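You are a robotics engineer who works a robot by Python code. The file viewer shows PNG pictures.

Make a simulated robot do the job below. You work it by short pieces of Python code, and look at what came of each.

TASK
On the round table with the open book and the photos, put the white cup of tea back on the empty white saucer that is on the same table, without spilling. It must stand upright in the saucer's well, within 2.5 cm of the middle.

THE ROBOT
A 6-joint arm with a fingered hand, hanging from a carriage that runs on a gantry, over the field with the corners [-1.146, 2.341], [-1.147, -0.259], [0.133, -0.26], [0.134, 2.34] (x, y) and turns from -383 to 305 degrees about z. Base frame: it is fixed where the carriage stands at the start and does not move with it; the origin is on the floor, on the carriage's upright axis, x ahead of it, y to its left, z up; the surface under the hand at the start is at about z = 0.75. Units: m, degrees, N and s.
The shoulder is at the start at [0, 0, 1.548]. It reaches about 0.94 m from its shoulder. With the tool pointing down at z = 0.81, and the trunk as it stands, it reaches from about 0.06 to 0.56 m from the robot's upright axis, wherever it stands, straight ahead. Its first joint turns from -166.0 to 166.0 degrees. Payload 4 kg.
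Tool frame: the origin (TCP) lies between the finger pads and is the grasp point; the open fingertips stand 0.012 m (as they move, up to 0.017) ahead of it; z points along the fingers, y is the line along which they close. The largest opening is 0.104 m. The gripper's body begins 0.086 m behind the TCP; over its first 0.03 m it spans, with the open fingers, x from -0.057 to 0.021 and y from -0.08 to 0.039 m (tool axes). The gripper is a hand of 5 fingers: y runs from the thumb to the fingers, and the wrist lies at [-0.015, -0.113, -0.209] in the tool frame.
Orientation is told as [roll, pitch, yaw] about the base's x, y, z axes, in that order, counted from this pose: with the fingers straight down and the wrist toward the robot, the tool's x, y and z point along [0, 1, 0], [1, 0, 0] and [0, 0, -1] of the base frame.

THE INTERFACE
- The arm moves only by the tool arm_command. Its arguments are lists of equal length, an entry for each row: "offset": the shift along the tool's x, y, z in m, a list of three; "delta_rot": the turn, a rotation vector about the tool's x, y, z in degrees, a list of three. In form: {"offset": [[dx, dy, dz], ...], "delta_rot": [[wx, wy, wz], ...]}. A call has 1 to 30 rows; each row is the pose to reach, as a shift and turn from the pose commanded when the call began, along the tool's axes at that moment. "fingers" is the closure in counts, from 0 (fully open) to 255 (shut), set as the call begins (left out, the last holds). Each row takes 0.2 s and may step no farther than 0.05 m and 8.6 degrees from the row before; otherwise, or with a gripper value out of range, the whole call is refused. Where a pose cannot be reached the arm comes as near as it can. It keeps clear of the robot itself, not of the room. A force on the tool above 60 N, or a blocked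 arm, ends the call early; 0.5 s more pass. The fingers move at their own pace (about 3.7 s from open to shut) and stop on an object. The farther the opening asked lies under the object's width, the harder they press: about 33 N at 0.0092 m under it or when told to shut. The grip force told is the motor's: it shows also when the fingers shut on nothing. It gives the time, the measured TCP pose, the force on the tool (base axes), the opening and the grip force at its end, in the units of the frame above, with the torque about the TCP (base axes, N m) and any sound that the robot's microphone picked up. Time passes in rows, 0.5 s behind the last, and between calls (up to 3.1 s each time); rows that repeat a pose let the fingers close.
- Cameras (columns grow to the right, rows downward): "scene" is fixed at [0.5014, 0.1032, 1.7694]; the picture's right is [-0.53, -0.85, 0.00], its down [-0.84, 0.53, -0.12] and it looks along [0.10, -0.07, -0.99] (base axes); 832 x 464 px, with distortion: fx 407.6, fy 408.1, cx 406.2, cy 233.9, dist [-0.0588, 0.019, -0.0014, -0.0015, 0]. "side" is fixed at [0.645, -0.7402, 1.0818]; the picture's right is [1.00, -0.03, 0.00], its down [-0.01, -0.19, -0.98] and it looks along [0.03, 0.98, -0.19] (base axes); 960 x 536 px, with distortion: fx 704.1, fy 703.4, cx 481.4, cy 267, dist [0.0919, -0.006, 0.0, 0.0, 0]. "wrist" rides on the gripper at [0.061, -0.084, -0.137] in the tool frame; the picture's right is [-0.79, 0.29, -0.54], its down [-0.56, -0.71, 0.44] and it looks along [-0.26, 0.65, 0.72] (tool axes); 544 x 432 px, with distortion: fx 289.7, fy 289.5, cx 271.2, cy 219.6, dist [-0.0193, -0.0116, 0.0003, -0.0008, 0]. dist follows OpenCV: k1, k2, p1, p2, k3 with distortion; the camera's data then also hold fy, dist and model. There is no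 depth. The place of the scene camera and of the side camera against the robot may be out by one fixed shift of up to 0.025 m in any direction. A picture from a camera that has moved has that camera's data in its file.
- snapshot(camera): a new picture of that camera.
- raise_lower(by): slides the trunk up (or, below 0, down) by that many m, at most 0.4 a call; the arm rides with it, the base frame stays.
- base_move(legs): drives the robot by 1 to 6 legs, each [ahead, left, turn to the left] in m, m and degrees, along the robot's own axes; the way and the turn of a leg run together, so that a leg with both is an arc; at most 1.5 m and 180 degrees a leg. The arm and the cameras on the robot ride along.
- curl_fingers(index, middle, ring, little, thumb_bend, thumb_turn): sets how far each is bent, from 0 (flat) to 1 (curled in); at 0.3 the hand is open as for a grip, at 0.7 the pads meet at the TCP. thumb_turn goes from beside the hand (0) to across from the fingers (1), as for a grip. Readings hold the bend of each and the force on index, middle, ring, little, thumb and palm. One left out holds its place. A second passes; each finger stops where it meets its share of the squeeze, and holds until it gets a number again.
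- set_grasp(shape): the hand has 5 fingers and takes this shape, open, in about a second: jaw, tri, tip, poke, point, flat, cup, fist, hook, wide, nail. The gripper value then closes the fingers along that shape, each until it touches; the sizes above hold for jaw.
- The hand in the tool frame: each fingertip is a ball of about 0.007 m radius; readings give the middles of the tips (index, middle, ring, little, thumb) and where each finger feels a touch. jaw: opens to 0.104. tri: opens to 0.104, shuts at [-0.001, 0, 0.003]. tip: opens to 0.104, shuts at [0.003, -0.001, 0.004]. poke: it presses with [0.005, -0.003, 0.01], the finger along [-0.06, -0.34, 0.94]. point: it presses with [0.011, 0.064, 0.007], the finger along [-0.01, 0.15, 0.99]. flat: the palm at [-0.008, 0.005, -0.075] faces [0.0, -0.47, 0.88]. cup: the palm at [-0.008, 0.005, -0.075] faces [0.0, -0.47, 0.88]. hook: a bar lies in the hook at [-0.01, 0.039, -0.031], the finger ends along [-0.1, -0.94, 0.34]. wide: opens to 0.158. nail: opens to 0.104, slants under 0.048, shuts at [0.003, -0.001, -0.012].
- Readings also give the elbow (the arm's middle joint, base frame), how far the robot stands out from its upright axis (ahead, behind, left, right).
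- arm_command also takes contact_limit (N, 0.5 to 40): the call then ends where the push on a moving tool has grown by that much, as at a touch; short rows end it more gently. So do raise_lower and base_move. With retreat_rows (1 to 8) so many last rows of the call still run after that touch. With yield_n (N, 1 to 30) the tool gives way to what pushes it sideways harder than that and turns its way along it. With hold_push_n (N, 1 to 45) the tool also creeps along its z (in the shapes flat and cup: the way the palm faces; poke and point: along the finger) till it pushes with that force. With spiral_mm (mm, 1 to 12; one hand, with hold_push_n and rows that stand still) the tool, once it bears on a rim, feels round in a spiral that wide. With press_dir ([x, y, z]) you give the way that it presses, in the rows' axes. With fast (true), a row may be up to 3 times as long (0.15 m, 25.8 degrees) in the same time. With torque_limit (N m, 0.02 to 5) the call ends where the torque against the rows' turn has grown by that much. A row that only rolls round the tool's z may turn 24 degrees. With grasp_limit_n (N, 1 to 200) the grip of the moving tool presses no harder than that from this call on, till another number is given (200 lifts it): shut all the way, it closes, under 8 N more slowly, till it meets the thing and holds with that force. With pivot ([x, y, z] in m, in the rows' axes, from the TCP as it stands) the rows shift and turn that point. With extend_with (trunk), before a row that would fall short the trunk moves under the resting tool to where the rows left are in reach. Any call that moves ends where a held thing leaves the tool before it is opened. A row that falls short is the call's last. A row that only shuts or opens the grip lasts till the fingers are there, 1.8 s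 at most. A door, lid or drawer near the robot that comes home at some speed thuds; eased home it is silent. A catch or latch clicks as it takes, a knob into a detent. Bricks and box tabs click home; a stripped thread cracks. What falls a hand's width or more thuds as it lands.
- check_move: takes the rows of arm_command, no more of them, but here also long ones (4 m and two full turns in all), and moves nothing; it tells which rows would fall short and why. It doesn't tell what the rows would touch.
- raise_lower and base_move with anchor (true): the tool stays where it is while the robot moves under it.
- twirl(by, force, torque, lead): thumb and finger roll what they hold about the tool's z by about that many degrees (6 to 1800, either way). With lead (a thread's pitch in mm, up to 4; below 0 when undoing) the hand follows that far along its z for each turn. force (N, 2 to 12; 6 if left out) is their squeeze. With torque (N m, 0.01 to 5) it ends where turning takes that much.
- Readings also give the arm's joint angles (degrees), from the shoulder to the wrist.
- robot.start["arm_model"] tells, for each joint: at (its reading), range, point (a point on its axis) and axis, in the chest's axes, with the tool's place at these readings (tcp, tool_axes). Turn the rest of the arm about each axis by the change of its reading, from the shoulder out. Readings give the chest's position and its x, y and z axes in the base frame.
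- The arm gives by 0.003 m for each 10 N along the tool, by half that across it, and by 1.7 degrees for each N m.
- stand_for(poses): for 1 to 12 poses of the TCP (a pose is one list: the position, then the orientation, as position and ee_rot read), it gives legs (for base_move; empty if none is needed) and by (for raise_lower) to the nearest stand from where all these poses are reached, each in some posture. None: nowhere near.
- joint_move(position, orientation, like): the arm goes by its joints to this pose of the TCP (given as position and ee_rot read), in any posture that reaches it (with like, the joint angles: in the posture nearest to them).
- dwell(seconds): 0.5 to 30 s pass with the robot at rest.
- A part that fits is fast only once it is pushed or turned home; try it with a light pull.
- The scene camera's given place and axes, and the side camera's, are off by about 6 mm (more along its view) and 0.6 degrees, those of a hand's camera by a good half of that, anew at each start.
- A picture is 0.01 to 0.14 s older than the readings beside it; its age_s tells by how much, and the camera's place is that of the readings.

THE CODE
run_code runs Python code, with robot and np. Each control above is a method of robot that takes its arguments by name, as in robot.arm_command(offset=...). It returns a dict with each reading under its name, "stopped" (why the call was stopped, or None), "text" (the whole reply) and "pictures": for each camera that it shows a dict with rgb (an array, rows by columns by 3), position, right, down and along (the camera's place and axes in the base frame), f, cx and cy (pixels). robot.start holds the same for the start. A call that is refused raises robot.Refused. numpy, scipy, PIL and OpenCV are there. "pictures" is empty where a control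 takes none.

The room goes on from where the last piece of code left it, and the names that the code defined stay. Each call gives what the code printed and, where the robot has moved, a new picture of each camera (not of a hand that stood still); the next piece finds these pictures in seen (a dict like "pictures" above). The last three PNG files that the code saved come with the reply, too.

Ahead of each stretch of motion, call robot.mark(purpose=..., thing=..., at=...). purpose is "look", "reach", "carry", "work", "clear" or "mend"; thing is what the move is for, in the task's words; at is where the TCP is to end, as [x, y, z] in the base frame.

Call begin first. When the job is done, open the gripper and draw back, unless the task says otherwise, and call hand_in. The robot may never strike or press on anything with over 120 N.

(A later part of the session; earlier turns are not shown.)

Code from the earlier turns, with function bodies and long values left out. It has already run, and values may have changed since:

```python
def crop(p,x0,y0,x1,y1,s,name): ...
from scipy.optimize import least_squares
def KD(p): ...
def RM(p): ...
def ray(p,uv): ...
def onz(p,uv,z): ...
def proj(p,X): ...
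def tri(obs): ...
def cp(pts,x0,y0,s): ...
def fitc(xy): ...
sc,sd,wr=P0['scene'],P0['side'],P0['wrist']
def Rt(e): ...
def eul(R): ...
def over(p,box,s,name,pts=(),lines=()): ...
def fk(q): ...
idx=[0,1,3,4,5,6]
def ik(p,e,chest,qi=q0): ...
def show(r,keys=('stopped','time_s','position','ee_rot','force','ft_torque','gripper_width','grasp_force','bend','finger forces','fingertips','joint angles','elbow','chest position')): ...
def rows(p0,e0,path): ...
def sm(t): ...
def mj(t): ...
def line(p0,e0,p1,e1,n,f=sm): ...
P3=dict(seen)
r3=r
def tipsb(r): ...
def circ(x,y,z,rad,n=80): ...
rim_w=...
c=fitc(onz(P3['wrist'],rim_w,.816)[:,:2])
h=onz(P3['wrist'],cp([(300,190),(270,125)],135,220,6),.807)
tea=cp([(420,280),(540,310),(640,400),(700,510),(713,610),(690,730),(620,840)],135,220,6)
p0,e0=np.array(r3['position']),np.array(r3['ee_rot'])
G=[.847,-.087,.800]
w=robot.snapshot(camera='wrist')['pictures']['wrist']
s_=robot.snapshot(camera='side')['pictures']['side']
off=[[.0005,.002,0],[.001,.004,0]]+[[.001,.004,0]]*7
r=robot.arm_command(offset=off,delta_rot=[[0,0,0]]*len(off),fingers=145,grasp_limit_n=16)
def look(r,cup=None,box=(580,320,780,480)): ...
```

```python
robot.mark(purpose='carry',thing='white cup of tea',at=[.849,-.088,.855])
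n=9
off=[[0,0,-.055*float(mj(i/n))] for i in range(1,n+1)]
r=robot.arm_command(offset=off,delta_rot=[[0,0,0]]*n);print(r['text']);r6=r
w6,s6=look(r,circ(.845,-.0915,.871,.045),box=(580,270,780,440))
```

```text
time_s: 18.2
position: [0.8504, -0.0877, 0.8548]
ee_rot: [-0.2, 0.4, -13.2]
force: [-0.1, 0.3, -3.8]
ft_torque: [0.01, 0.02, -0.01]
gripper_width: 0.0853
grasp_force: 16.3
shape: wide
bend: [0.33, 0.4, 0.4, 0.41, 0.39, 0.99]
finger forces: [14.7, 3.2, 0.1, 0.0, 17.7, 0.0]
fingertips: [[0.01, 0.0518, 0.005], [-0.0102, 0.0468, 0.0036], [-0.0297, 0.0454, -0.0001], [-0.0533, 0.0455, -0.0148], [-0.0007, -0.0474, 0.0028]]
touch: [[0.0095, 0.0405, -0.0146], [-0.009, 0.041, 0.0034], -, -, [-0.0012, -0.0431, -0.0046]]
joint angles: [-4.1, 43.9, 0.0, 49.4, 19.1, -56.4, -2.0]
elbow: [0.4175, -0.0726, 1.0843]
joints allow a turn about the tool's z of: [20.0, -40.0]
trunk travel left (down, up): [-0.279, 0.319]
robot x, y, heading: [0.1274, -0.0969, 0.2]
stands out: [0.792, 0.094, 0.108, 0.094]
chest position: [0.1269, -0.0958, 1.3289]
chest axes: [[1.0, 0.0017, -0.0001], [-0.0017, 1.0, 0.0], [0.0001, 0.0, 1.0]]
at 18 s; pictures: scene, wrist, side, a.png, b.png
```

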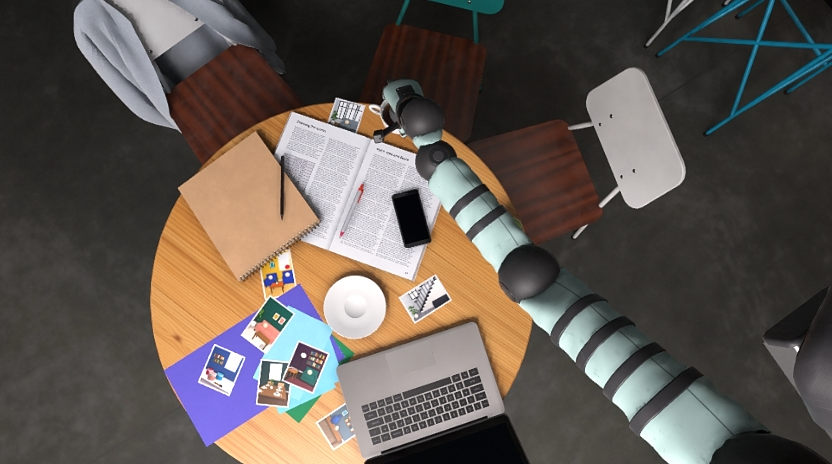

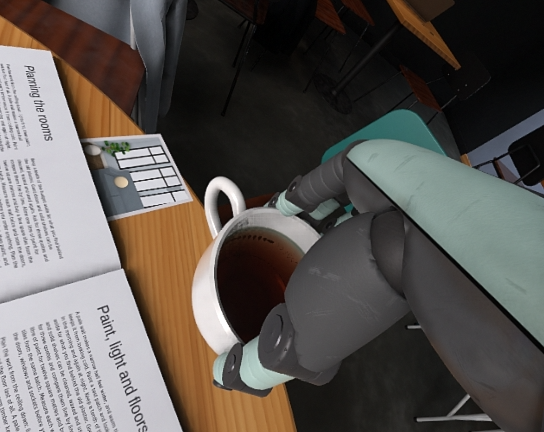

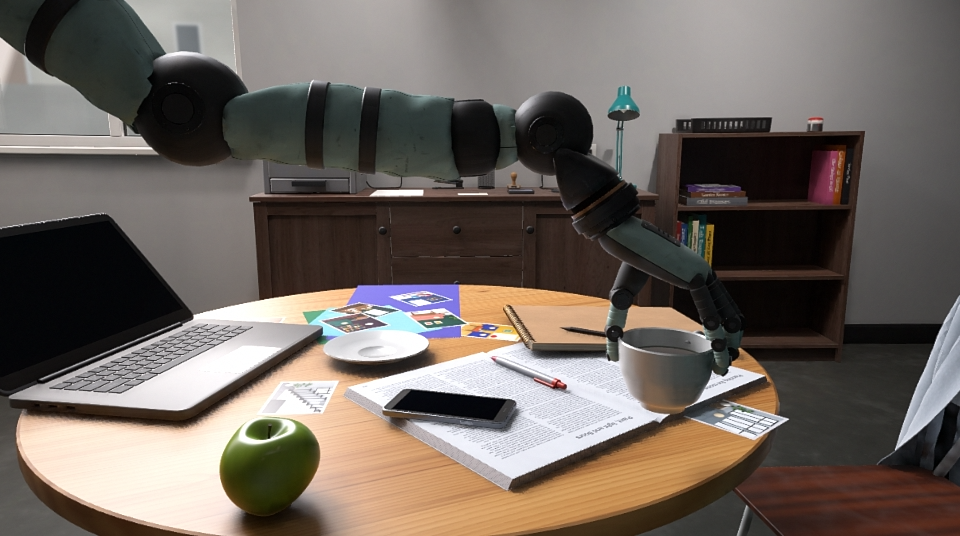

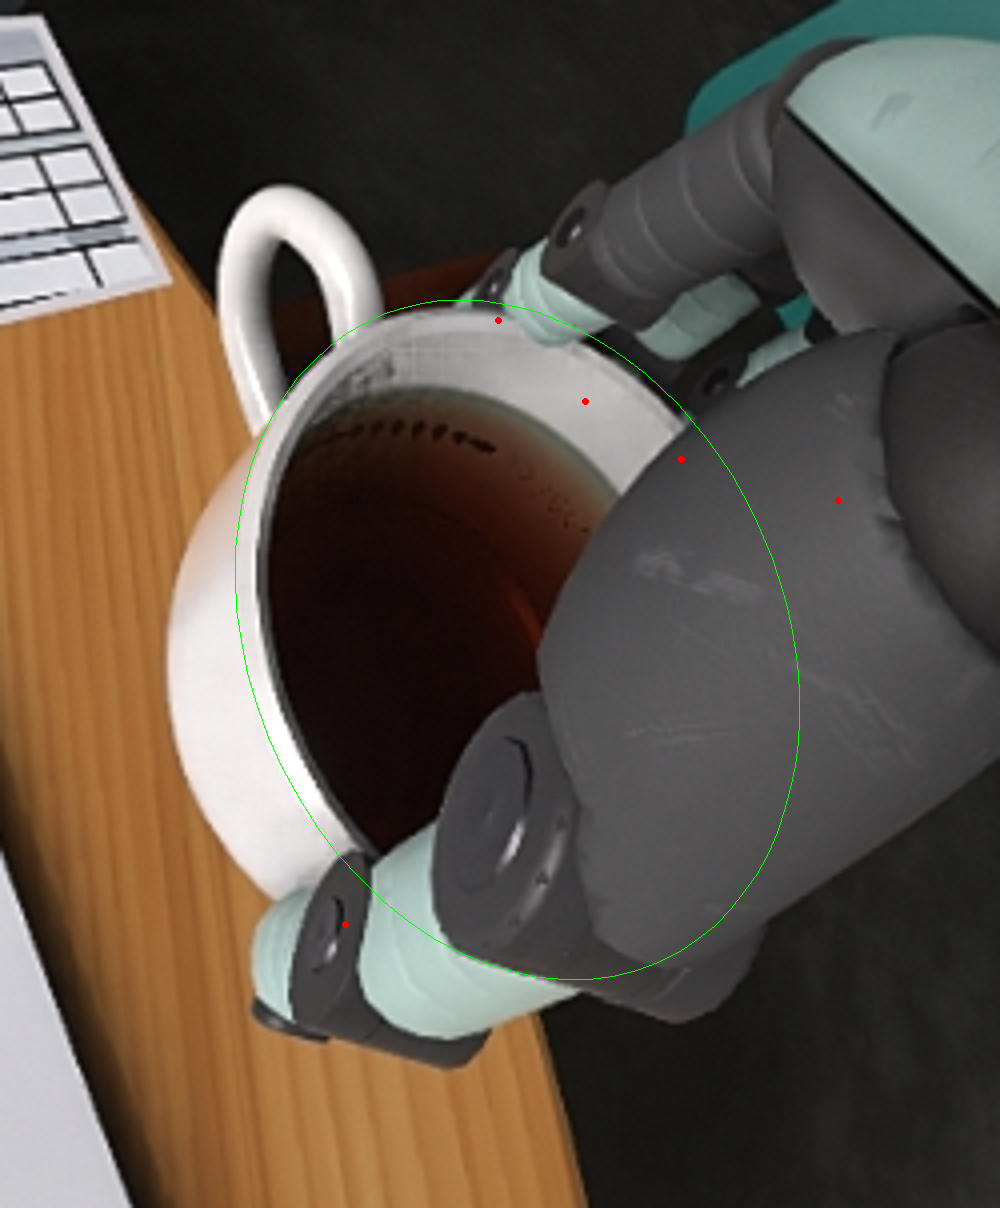

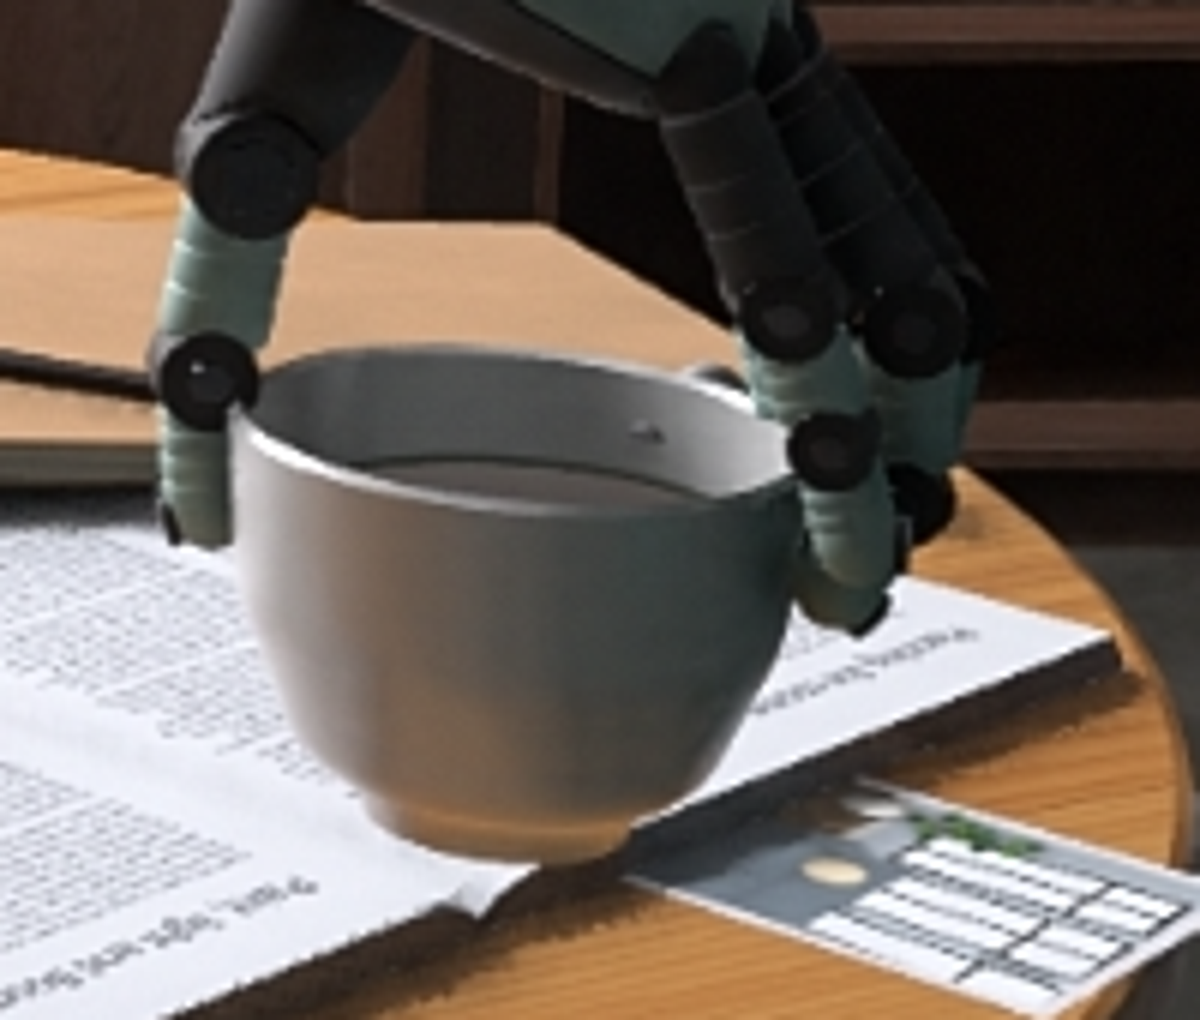

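```python
print('pen',tri([(sc,(363,184)),(sd,(565,386))])[0],tri([(sc,(341,237)),(sd,(491,357))])[0],'phone',tri([(sc,(392,196)),(sd,(516,401))])[0])
rim6=cp([(450,308),(385,314),(335,345),(292,392),(262,470),(250,570),(262,680),(298,775),(340,840),(600,347),(650,383),(683,420)],150,130,4)
for z in (.868,.870,.872):
    xy=onz(w6,rim6,z)[:,:2]
    c=least_squares(lambda c:np.linalg.norm(xy-c,axis=1)-.0445,[.845,-.09]);
    print(z,np.round(fitc(xy),4),c.x.round(4),np.abs(c.fun).mean().round(4),(Rt(r6['ee_rot']).T@(np.r_[c.x,z]-r6['position'])).round(4))
ct=np.array([-.0055,-.002,0]);W=np.array([.530,.237])
p0,e0=np.array(r6['position']),np.array(r6['ee_rot']);ch=np.array(r6['chest position'])
for yaw in (20,28,35):
    T=np.r_[W,.845]-Rt([0,0,yaw])@ct
    path=line(p0,e0,T,[0,0,yaw],28,mj)
    q=np.array(r6['joint angles']);print(yaw,T.round(4))
    for p,e in path[3::4]:
        q,er,pts=ik(p,e,ch,q);print('  ',p.round(3),q[idx].round(0),round(er,4),pts[3].round(3))
    print(robot.check_move(**rows(p0,e0,path))['text'])
```

```text
pen [0.77064418 0.06244188 0.77668783] [0.68661119 0.17775519 0.77557189] phone [0.70710152 0.01741658 0.7763717 ]
0.868 [ 8.471e-01 -9.300e-02  4.460e-02  4.000e-04] [ 0.8472 -0.0928] 0.0004 [-0.0058 -0.002  -0.0132]
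0.87 [ 8.461e-01 -9.160e-02  4.390e-02  4.000e-04] [ 0.8457 -0.0923] 0.0005 [-0.0056 -0.0037 -0.0152]
0.872 [ 8.45e-01 -9.03e-02  4.32e-02  4.00e-04] [ 0.8441 -0.0917] 0.0008 [-0.0054 -0.0053 -0.0171]
20 [0.53   0.2429 0.845 ]
   [ 0.843 -0.08   0.855] [ -5.  43.  52.  20. -58.  -3.] 0.0 [ 0.408 -0.071  1.078]
   [ 0.804 -0.04   0.853] [ -9.  35.  65.  24. -63.  -7.] 0.0 [ 0.371 -0.057  1.043]
   [0.733 0.034 0.851] [-18.  26.  81.  33. -69. -16.] 0.0 [ 0.313 -0.035  1.006]
   [0.648 0.121 0.849] [-32.  19.  92.  48. -71. -27.] 0.0 [ 0.26  -0.013  0.985]
   [0.576 0.195 0.846] [-45.  16.  97.  61. -70. -35.] 0.0 [0.227 0.004 0.979]
   [0.537 0.235 0.845] [-52.  16.  97.  66. -69. -37.] 0.0 [0.213 0.015 0.978]
   [0.53  0.243 0.845] [-53.  16.  97.  67. -69. -38.] 0.0 [0.211 0.017 0.978]
every row is in reach
fingertips at the last pose, as now bent (base frame): [[0.576, 0.271, 0.839], [0.578, 0.25, 0.84], [0.584, 0.231, 0.844], [0.59, 0.209, 0.858], [0.486, 0.228, 0.841]]
28 [0.5292 0.2428 0.845 ]
   [ 0.843 -0.08   0.855] [ -5.  43.  52.  19. -58.  -3.] 0.0 [ 0.408 -0.072  1.077]
   [ 0.804 -0.04   0.853] [ -9.  35.  66.  22. -63.  -7.] 0.0 [ 0.37  -0.059  1.042]
   [0.732 0.034 0.851] [-17.  25.  82.  26. -69. -13.] 0.0 [ 0.31  -0.041  1.003]
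   [0.647 0.121 0.849] [-29.  17.  94.  34. -73. -20.] 0.0 [ 0.254 -0.026  0.98 ]
   [0.576 0.195 0.846] [-41.  13. 100.  43. -73. -26.] 0.0 [ 0.22  -0.014  0.972]
   [0.537 0.235 0.845] [-48.  13. 101.  47. -73. -29.] 0.0 [ 0.207 -0.007  0.971]
   [0.529 0.243 0.845] [-49.  13. 101.  48. -73. -29.] 0.0 [ 0.204 -0.005  0.97 ]
every row is in reach
fingertips at the last pose, as now bent (base frame): [[0.571, 0.277, 0.839], [0.576, 0.257, 0.84], [0.584, 0.239, 0.844], [0.594, 0.218, 0.858], [0.488, 0.222, 0.841]]
35 [0.5285 0.2427 0.845 ]
   [ 0.843 -0.08   0.855] [ -5.  43.  52.  19. -58.  -3.] 0.0 [ 0.408 -0.072  1.077]
   [ 0.804 -0.04   0.853] [ -8.  35.  66.  20. -64.  -6.] 0.0 [ 0.369 -0.061  1.041]
   [0.732 0.034 0.851] [-15.  24.  83.  19. -70. -10.] 0.0 [ 0.309 -0.047  1.001]
   [0.647 0.121 0.849] [-25.  16.  96.  17. -74. -11.] 0.0 [ 0.251 -0.038  0.977]
   [0.575 0.195 0.846] [-36.  11. 101.  18. -75. -12.] 0.0 [ 0.216 -0.032  0.967]
   [0.536 0.235 0.845] [-42.  10. 103.  19. -75. -12.] 0.0 [ 0.203 -0.028  0.965]
   [0.528 0.243 0.845] [-43.  10. 103.  19. -75. -12.] 0.0 [ 0.201 -0.027  0.965]
every row is in reach
fingertips at the last pose, as now bent (base frame): [[0.566, 0.282, 0.839], [0.573, 0.262, 0.84], [0.583, 0.245, 0.844], [0.596, 0.226, 0.858], [0.49, 0.217, 0.841]]
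at 18 s; pictures: scene, wrist, side
```

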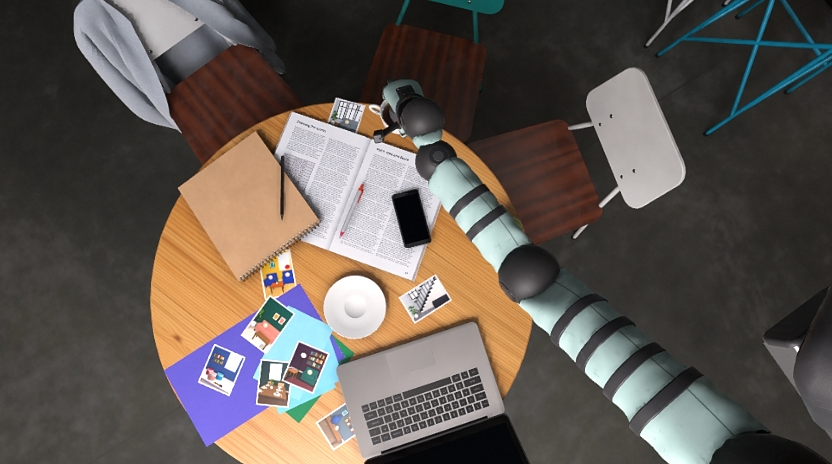

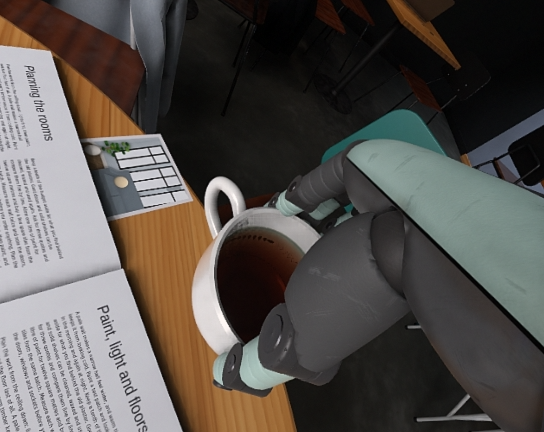

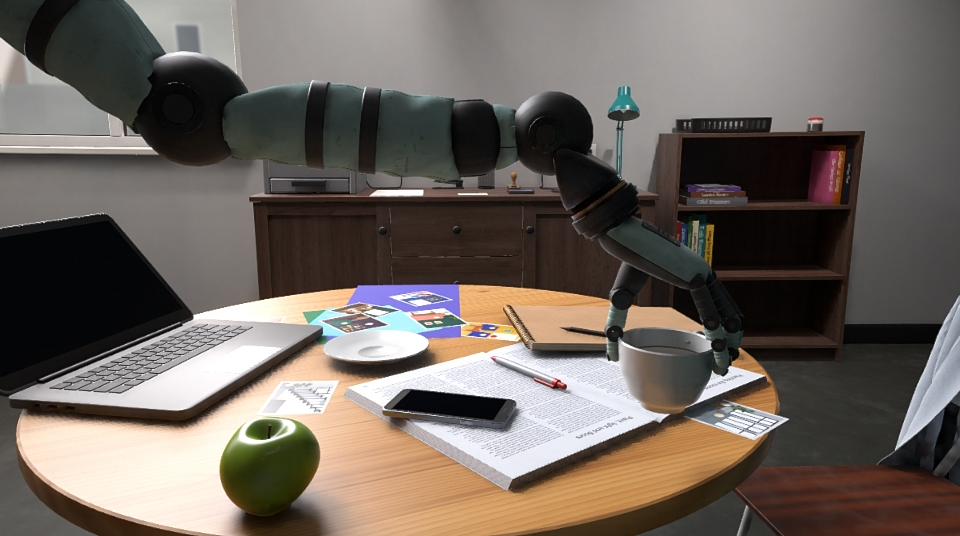

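```python
ct=np.array([-.0056,-.003,0]);yaw=27
T=np.r_[W,.830]-Rt([0,0,yaw])@ct
n=28
path=line(p0,e0,T,[0,0,yaw],n,mj)
for i,(p,e) in enumerate(path,1):
    p[2]=p0[2]+(T[2]-p0[2])*sm((i/n-.58)/.42)
robot.mark(purpose='carry',thing='white cup of tea',at=[float(T[0]),float(T[1]),.805])
r=robot.arm_command(**rows(p0,e0,path));print(r['text']);r7=r
cc=np.array(r['position'])+Rt(r['ee_rot'])@[-.0056,-.003,-.0145];print(T,cc)
w7,s7=look(r,circ(*cc,.0445),box=(300,240,460,380))
over(w7,(120,130,400,432),4,'a.png',[],[circ(*cc,.0445),circ(.530,.237,.765,.0757)])
```

```text
time_s: 24.2
position: [0.5305, 0.2436, 0.8303]
ee_rot: [0.1, -0.1, 26.9]
force: [0.7, -0.4, -3.2]
ft_torque: [0.04, 0.0, -0.02]
gripper_width: 0.0854
grasp_force: 15.8
shape: wide
bend: [0.33, 0.39, 0.4, 0.41, 0.39, 0.99]
finger forces: [14.0, 3.2, 0.0, 0.0, 17.3, 0.0]
fingertips: [[0.0102, 0.0531, 0.0052], [-0.0102, 0.0468, 0.0036], [-0.0297, 0.0454, -0.0001], [-0.0533, 0.0455, -0.0148], [-0.0007, -0.0474, 0.0028]]
touch: [[0.0091, 0.0414, -0.0152], [-0.0092, 0.0423, 0.0039], -, -, [-0.0014, -0.0432, -0.0051]]
joint angles: [-48.9, 11.3, 0.0, 99.1, 42.4, -70.5, -22.7]
elbow: [0.201, -0.0103, 0.968]
joints allow a turn about the tool's z of: [20.0, 0.0]
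trunk travel left (down, up): [-0.279, 0.319]
robot x, y, heading: [0.1274, -0.0969, 0.2]
stands out: [0.479, 0.1, 0.382, 0.1]
chest position: [0.1268, -0.0959, 1.3289]
chest axes: [[1.0, 0.0017, -0.0002], [-0.0017, 1.0, -0.0002], [0.0002, 0.0002, 1.0]]
[0.53013067 0.24335161 0.83      ] [0.53034714 0.23721463 0.84478495]
at 25 s; pictures: scene, wrist, side, b.png, a.png
```

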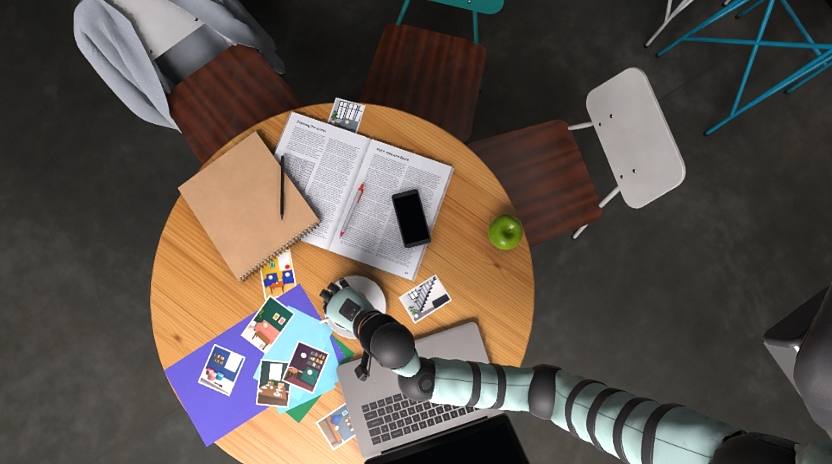

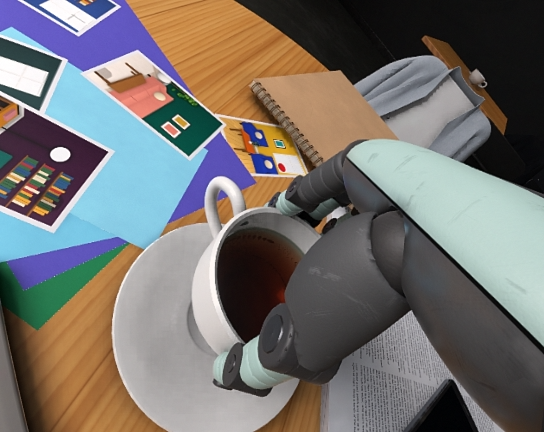

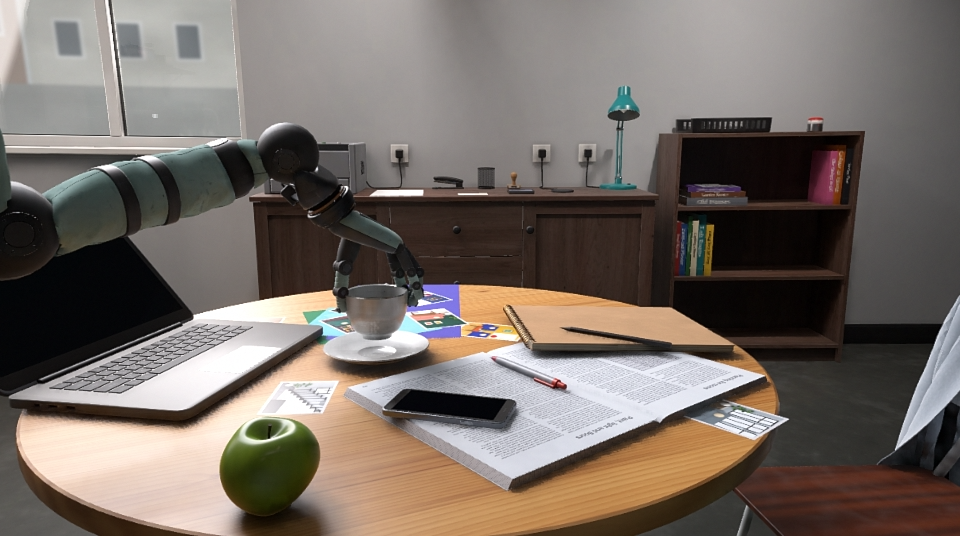

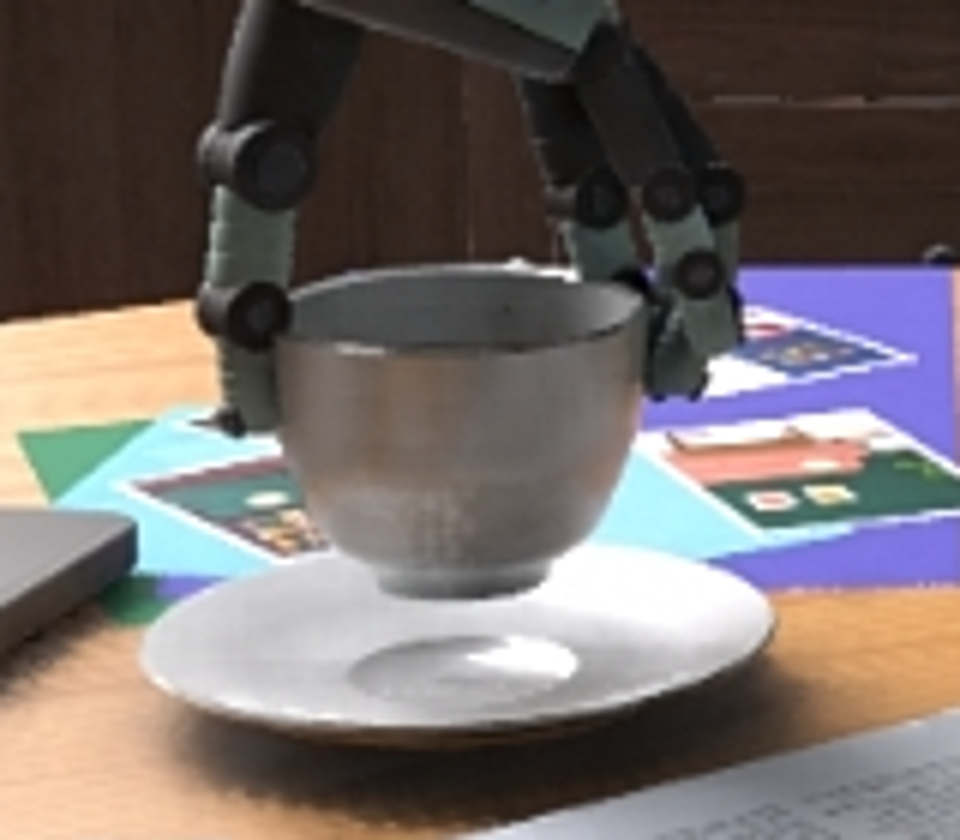

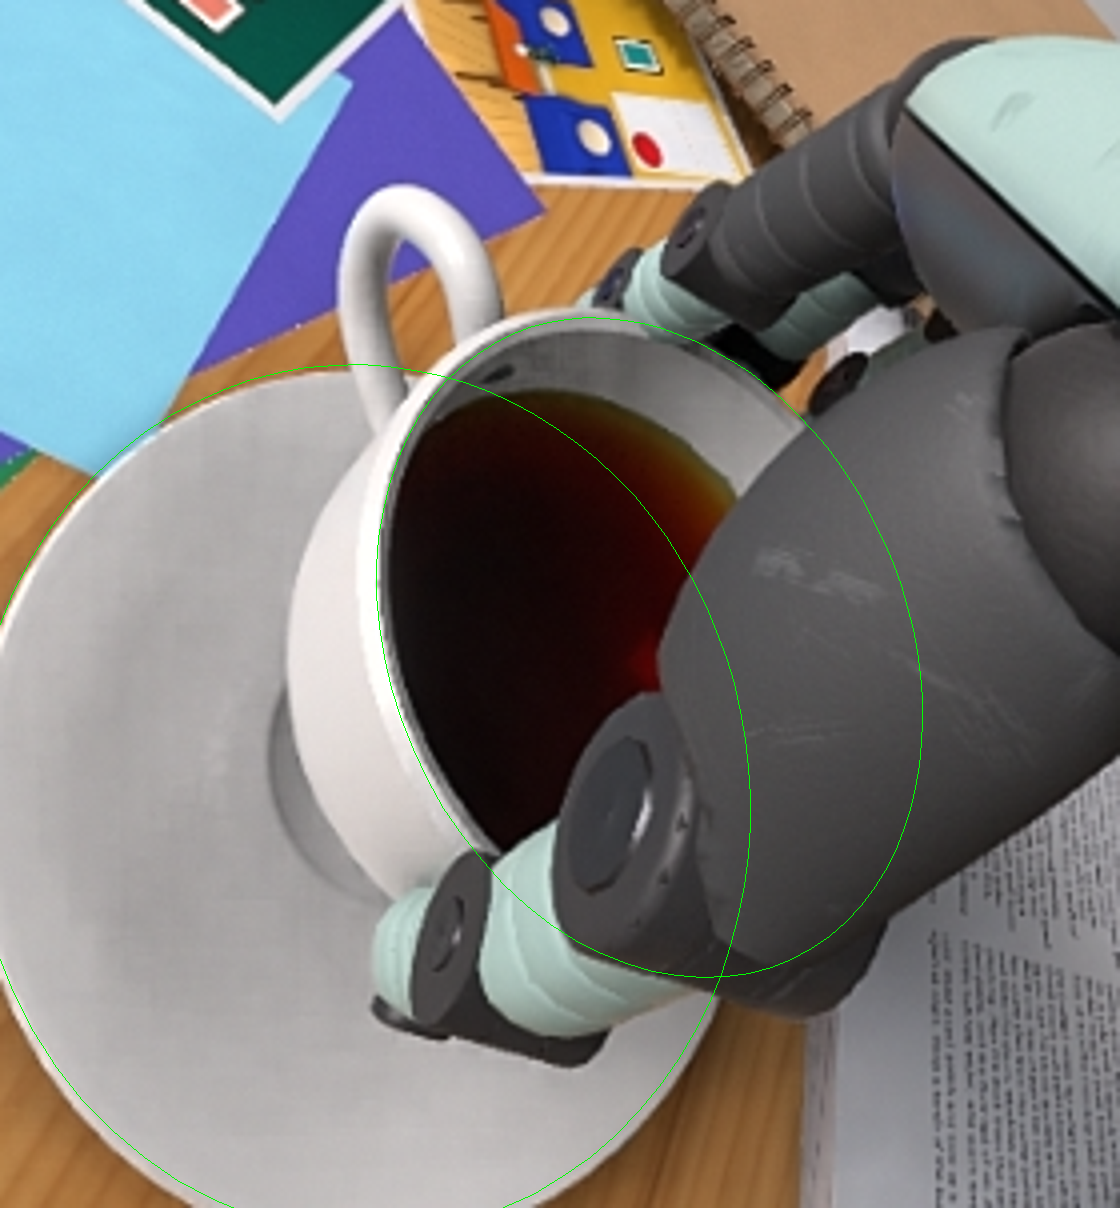

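```python
sa7=cp([(330,370),(240,385),(160,425),(95,480),(35,565),(0,980),(50,1085),(130,1170),(530,1203),(620,1135),(690,1055)],120,130,4)
cs=fitc(onz(w7,sa7,.766)[:,:2]);cu=fitc(onz(w7,rim6,.844)[:,:2]);print(np.round(cs,4),np.round(cu,4))
dy=float(np.clip(cs[1]-cu[1],-.004,.004))
p0,e0=np.array(r7['position']),np.array(r7['ee_rot'])
zs=[.8285,.825,.821,.817,.8135,.811,.809,.808,.807,.806,.805,.804,.803,.802,.801,.800]
path=[(np.array([p0[0],p0[1]+dy*min(1,(i+1)/4),z]),e0) for i,z in enumerate(zs)]
robot.mark(purpose='carry',thing='white cup of tea',at=[float(p0[0]),float(p0[1]+dy),.805])
r=robot.arm_command(**rows(p0,e0,path),contact_limit=3.0);print(r['text']);r8=r
w8,s8=look(r,None,box=(300,240,460,380))
```

```text
[5.284e-01 2.363e-01 7.550e-02 5.000e-04] [5.308e-01 2.394e-01 4.480e-02 5.000e-04]
time_s: 28.0
position: [0.5309, 0.2416, 0.8064]
ee_rot: [0.1, -0.1, 26.9]
force: [0.2, -0.4, -1.3]
ft_torque: [-0.05, 0.0, -0.01]
gripper_width: 0.085
grasp_force: 16.0
shape: wide
bend: [0.33, 0.39, 0.4, 0.41, 0.39, 0.99]
finger forces: [13.0, 3.5, 0.0, 0.0, 16.9, 0.0]
fingertips: [[0.0102, 0.0531, 0.0052], [-0.0102, 0.0468, 0.0036], [-0.0297, 0.0454, -0.0001], [-0.0533, 0.0455, -0.0148], [-0.0007, -0.0474, 0.0028]]
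touch: [[0.0092, 0.0402, -0.0153], [-0.0094, 0.042, 0.004], -, -, [-0.0005, -0.0422, -0.003]]
joint angles: [-47.2, 9.3, 0.0, 96.8, 32.9, -67.3, -14.3]
elbow: [0.1952, -0.0215, 0.9648]
joints allow a turn about the tool's z of: [30.0, 0.0]
trunk travel left (down, up): [-0.279, 0.319]
robot x, y, heading: [0.1274, -0.0969, 0.2]
stands out: [0.479, 0.1, 0.379, 0.1]
chest position: [0.1269, -0.0958, 1.3289]
chest axes: [[1.0, 0.0017, -0.0001], [-0.0017, 1.0, 0.0], [0.0001, 0.0, 1.0]]
stopped in row 13: the force on the tool changed by as much as was asked; the commanded pose now lies on the row's line, as far along as the tool got
at 28 s; pictures: scene, wrist, side, a.png, b.png
```

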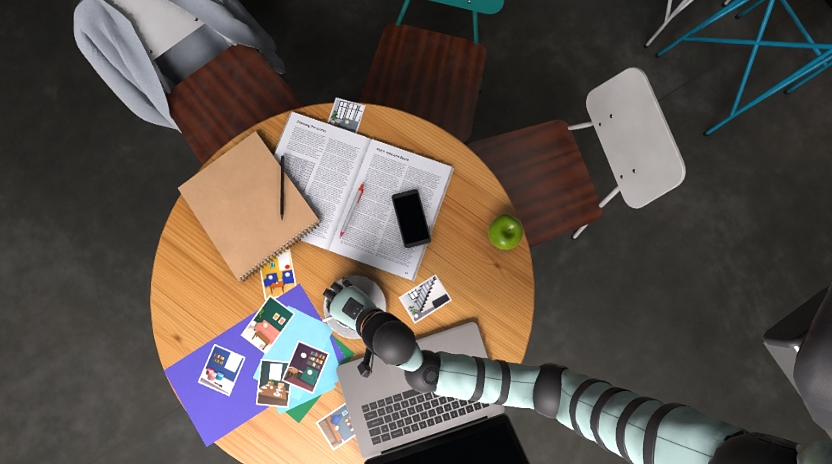

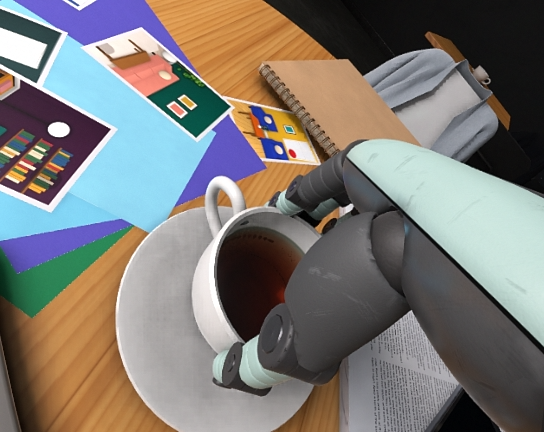

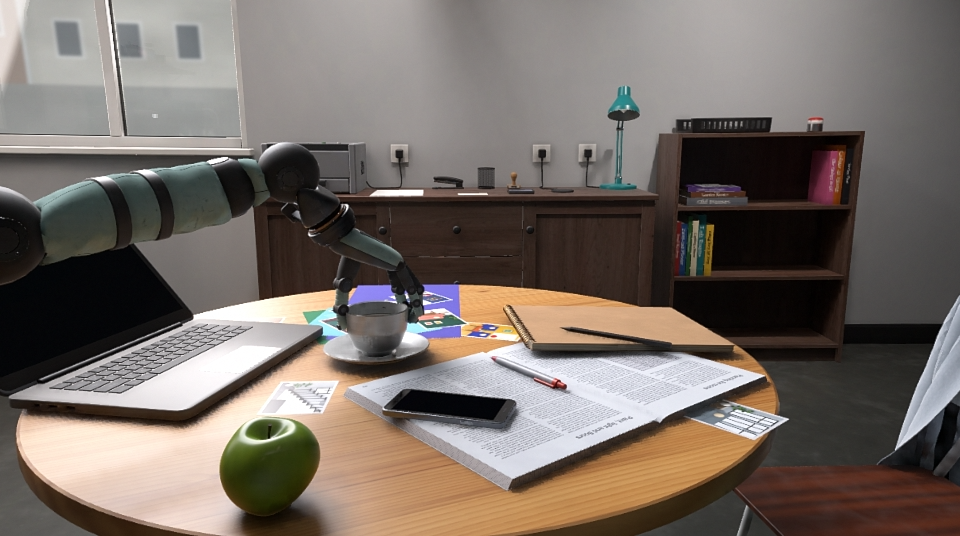

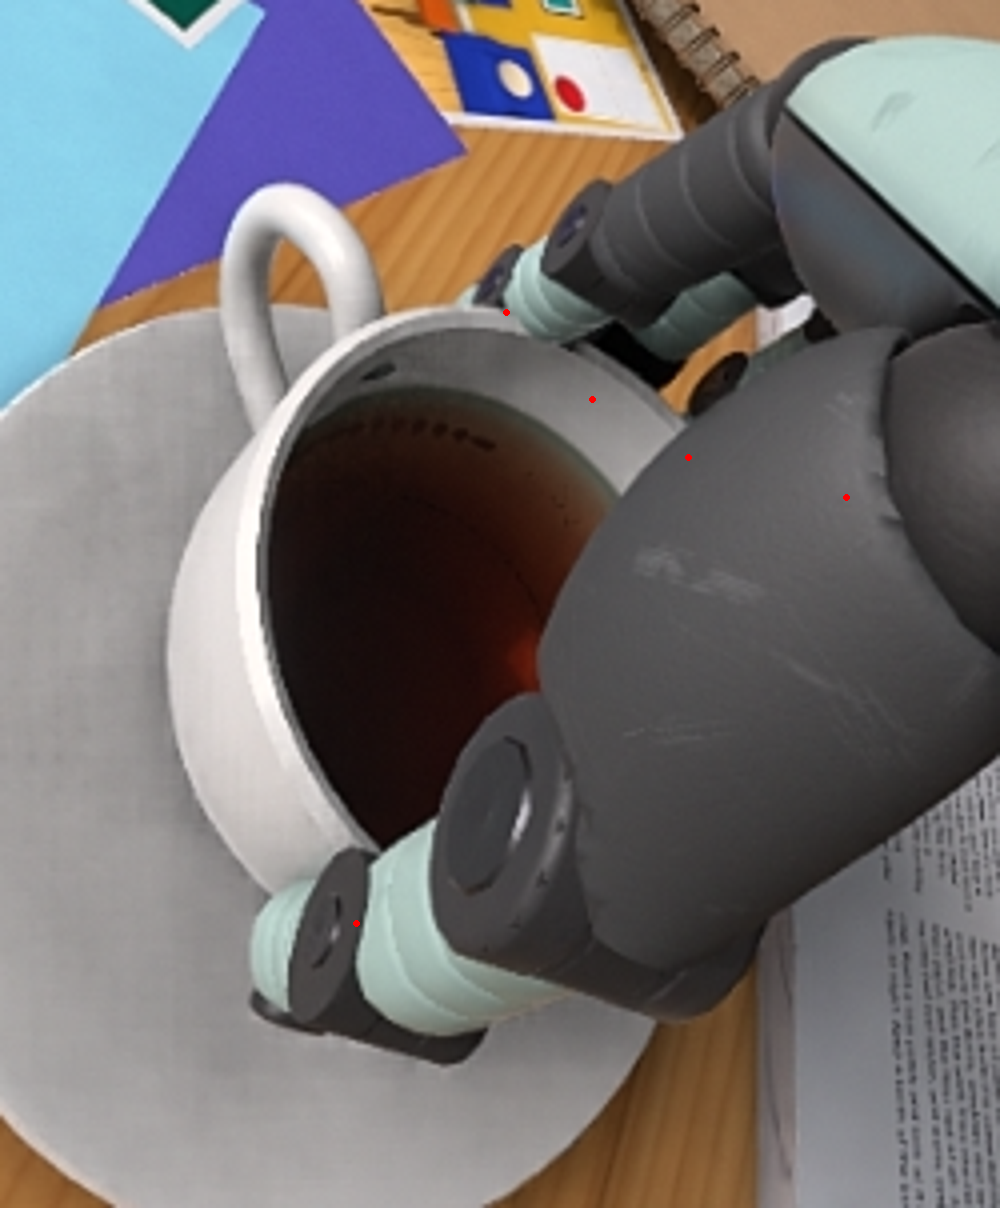

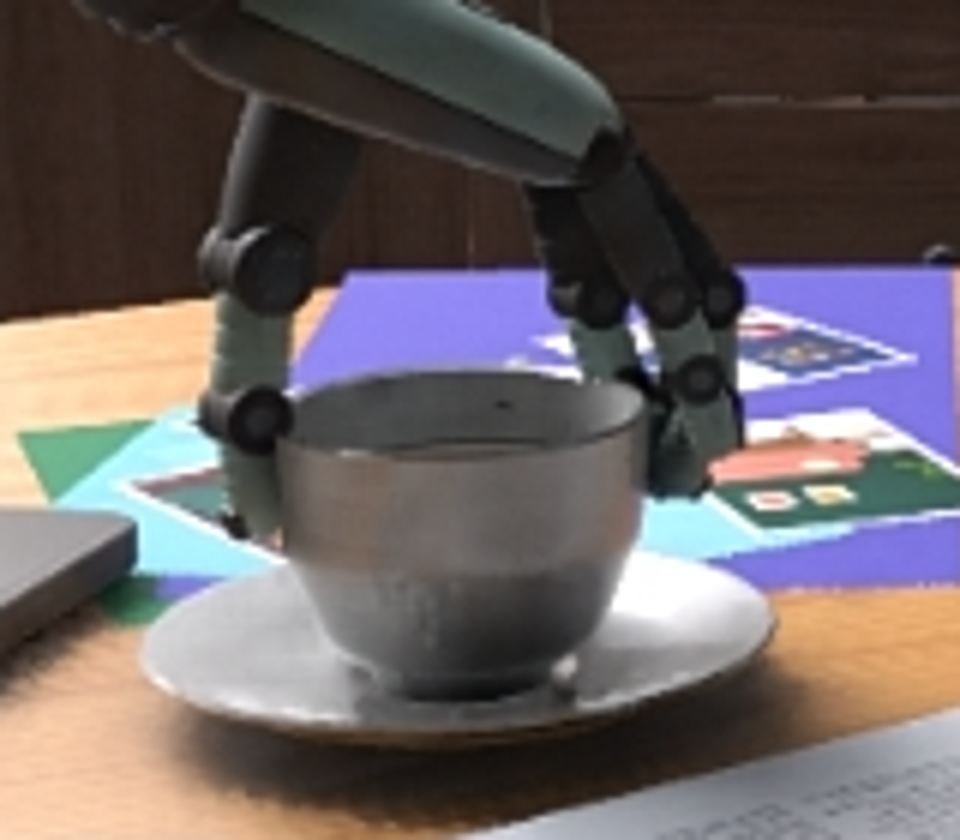

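```python
p0,e0=np.array(r8['position']),np.array(r8['ee_rot'])
U=p0+[0,0,.11]
path=line(p0,e0,U,e0,9)
q=np.array(r8['joint angles'])
for p,e in path[2::3]:
    q,er,pts=ik(p,e,ch,q);print('  ',p.round(3),q[idx].round(0),round(er,4),pts[3].round(3))
ck=robot.check_move(**rows(p0,e0,path))['text'];print(ck)
robot.mark(purpose='clear',thing='white cup of tea',at=U.tolist())
r=robot.arm_command(offset=[[0,0,0]],delta_rot=[[0,0,0]],fingers=55);show(r)
if r['gripper_width']>.115 and max(r['finger forces'])<.6 and ck.startswith('every row'):
    r=robot.arm_command(**rows(p0,e0,path));print(r['text'])
r9=r
w9,s9=look(r,None,box=(300,220,460,380))
crop(w9,90,220,300,432,5,'a.png')
```

```text
[0.531 0.242 0.835] [-49.  12. 100.  44. -71. -25.] 0.0 [ 0.202 -0.01   0.969]
   [0.531 0.242 0.888] [-52.  21. 102.  83. -75. -62.] 0.0 [0.231 0.038 0.991]
   [0.531 0.242 0.916] [-52.  21. 105.  84. -76. -64.] 0.014 [0.233 0.038 0.992]
would fall short: row 7, 8, 9 (row 7: joint 4 at its end (1 is at the shoulder); short by 0.011 m and 0.0 degrees; another posture of the arm reaches the last pose; with extend_with the robot looks for a place from which the rows are in reach)
fingertips at the last pose, as now bent (base frame): [[0.573, 0.274, 0.91], [0.577, 0.253, 0.911], [0.585, 0.235, 0.915], [0.594, 0.214, 0.929], [0.488, 0.22, 0.912]]
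{'stopped': None, 'time_s': 29.9, 'position': [0.531, 0.2419, 0.8062], 'ee_rot': [0.1, -0.2, 26.9], 'force': [-0.1, 0.0, -0.5], 'ft_torque': [0.01, 0.01, -0.01], 'gripper_width': 0.1262, 'grasp_force': 0.0, 'bend': [0.23, 0.25, 0.24, 0.18, 0.0, 0.97], 'finger forces': [0.1, 0.0, 0.0, 0.0, 0.1, 0.0], 'fingertips': [[0.0122, 0.071, -0.0054], [-0.0099, 0.0694, -0.0025], [-0.0319, 0.0686, -0.0052], [-0.0567, 0.0632, -0.0239], [-0.0005, -0.0697, -0.0038]], 'joint angles': [-47.2, 9.3, 0.0, 96.7, 32.8, -67.3, -14.2], 'elbow': [0.1952, -0.0215, 0.9648], 'chest position': [0.127, -0.0958, 1.3289]}
at 30 s; pictures: scene, wrist, side, b.png, a.png
```

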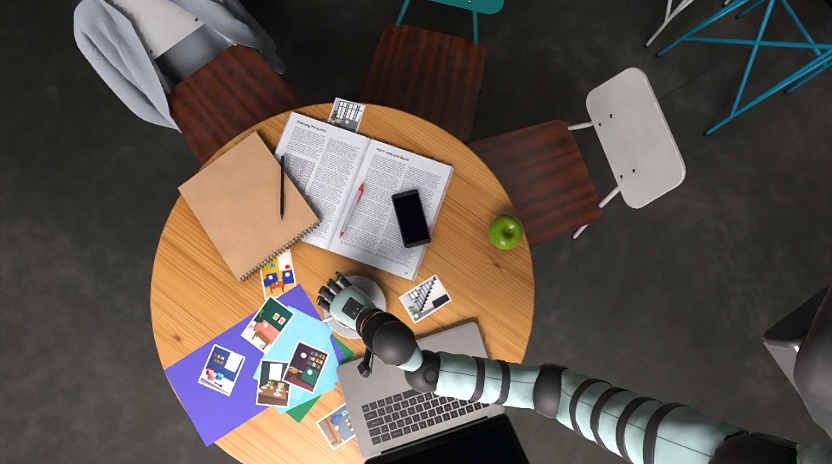

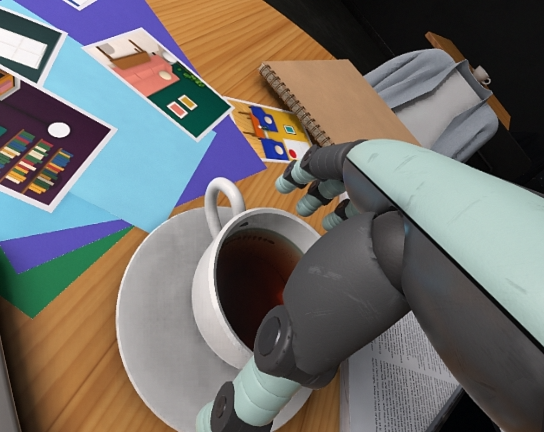

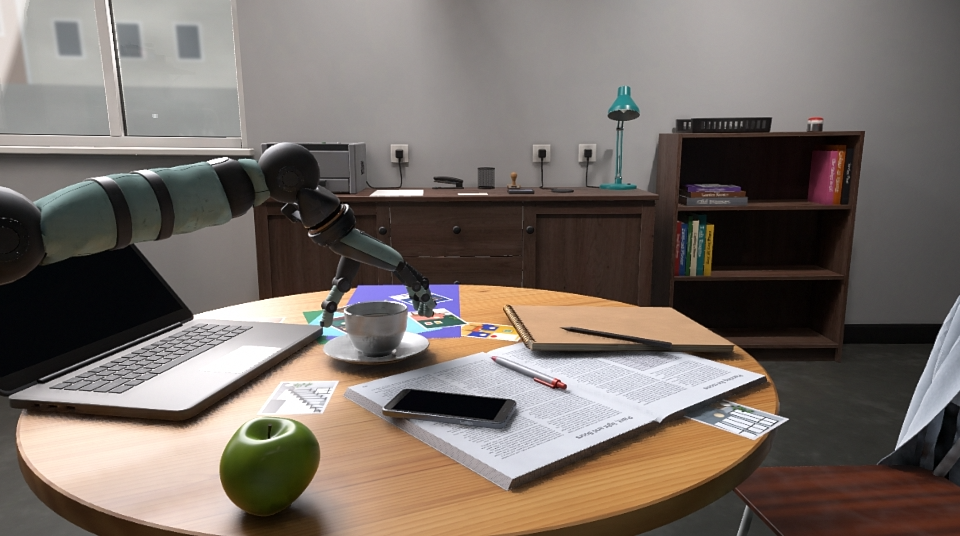

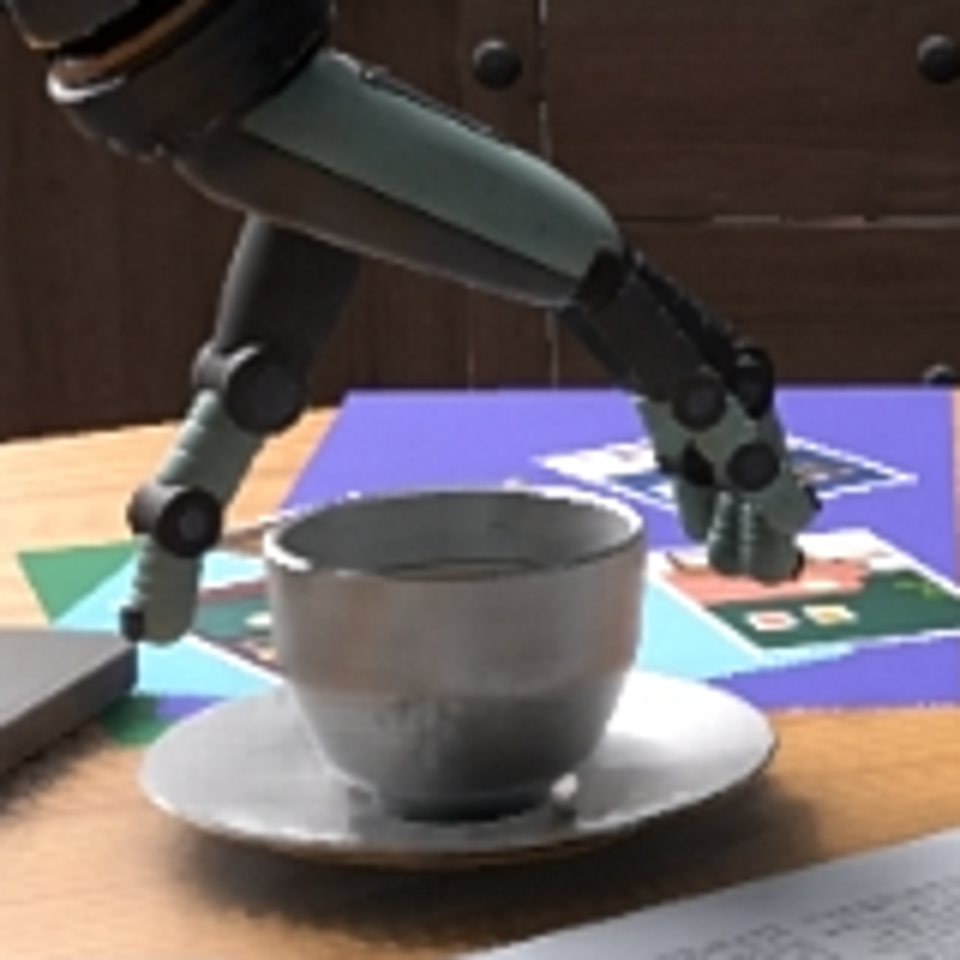

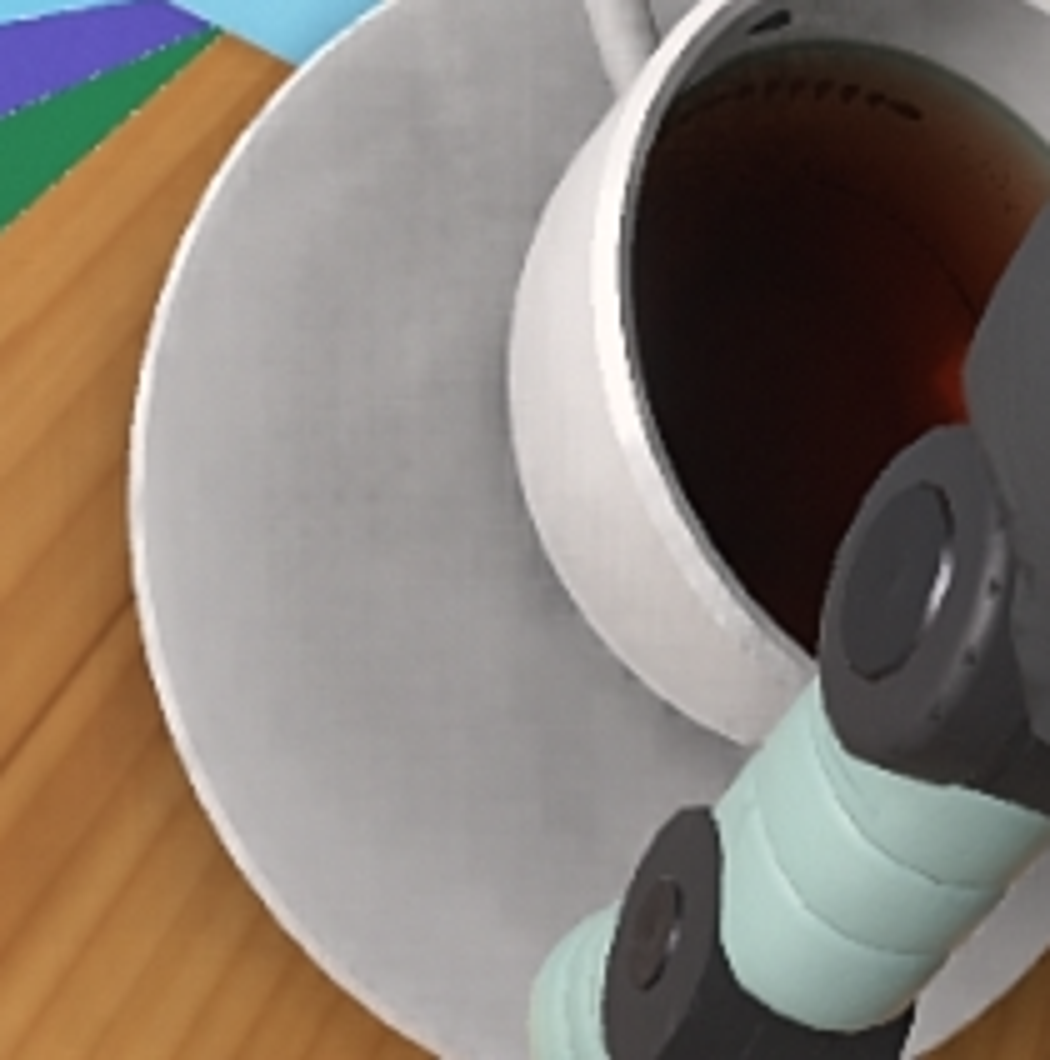

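```python
robot.mark(purpose='clear',thing='white cup of tea',at=[.531,.242,.986])
r=robot.raise_lower(by=0.18);show(r)
w10,s10=look(r,None,box=(300,260,460,380))
over(w10,(80,260,250,432),6,'a.png',[],[circ(.5295,.2365,.765,.0757),circ(.5295,.2365,.821,.045),circ(.5295,.2365,.804,.0405)])
```

```text
{'stopped': None, 'time_s': 32.6, 'position': [0.5303, 0.2409, 0.9842], 'ee_rot': [0.1, -0.1, 26.9], 'force': [0.2, -0.3, -0.9], 'ft_torque': [-0.04, 0.03, 0.01], 'gripper_width': 0.1249, 'grasp_force': 0.0, 'bend': [0.25, 0.25, 0.24, 0.18, 0.0, 0.97], 'finger forces': [0.0, 0.0, 0.0, 0.0, 0.0, 0.0], 'fingertips': [[0.0119, 0.0689, -0.0029], [-0.0099, 0.0694, -0.0025], [-0.0319, 0.0686, -0.0052], [-0.0567, 0.0632, -0.0239], [-0.0005, -0.0697, -0.0038]], 'joint angles': [-47.2, 9.3, 0.0, 96.6, 32.6, -67.2, -14.1], 'elbow': [0.1958, -0.0233, 1.1464], 'chest position': [0.128, -0.0953, 1.5095]}
at 33 s; pictures: scene, wrist, side, b.png, a.png
```

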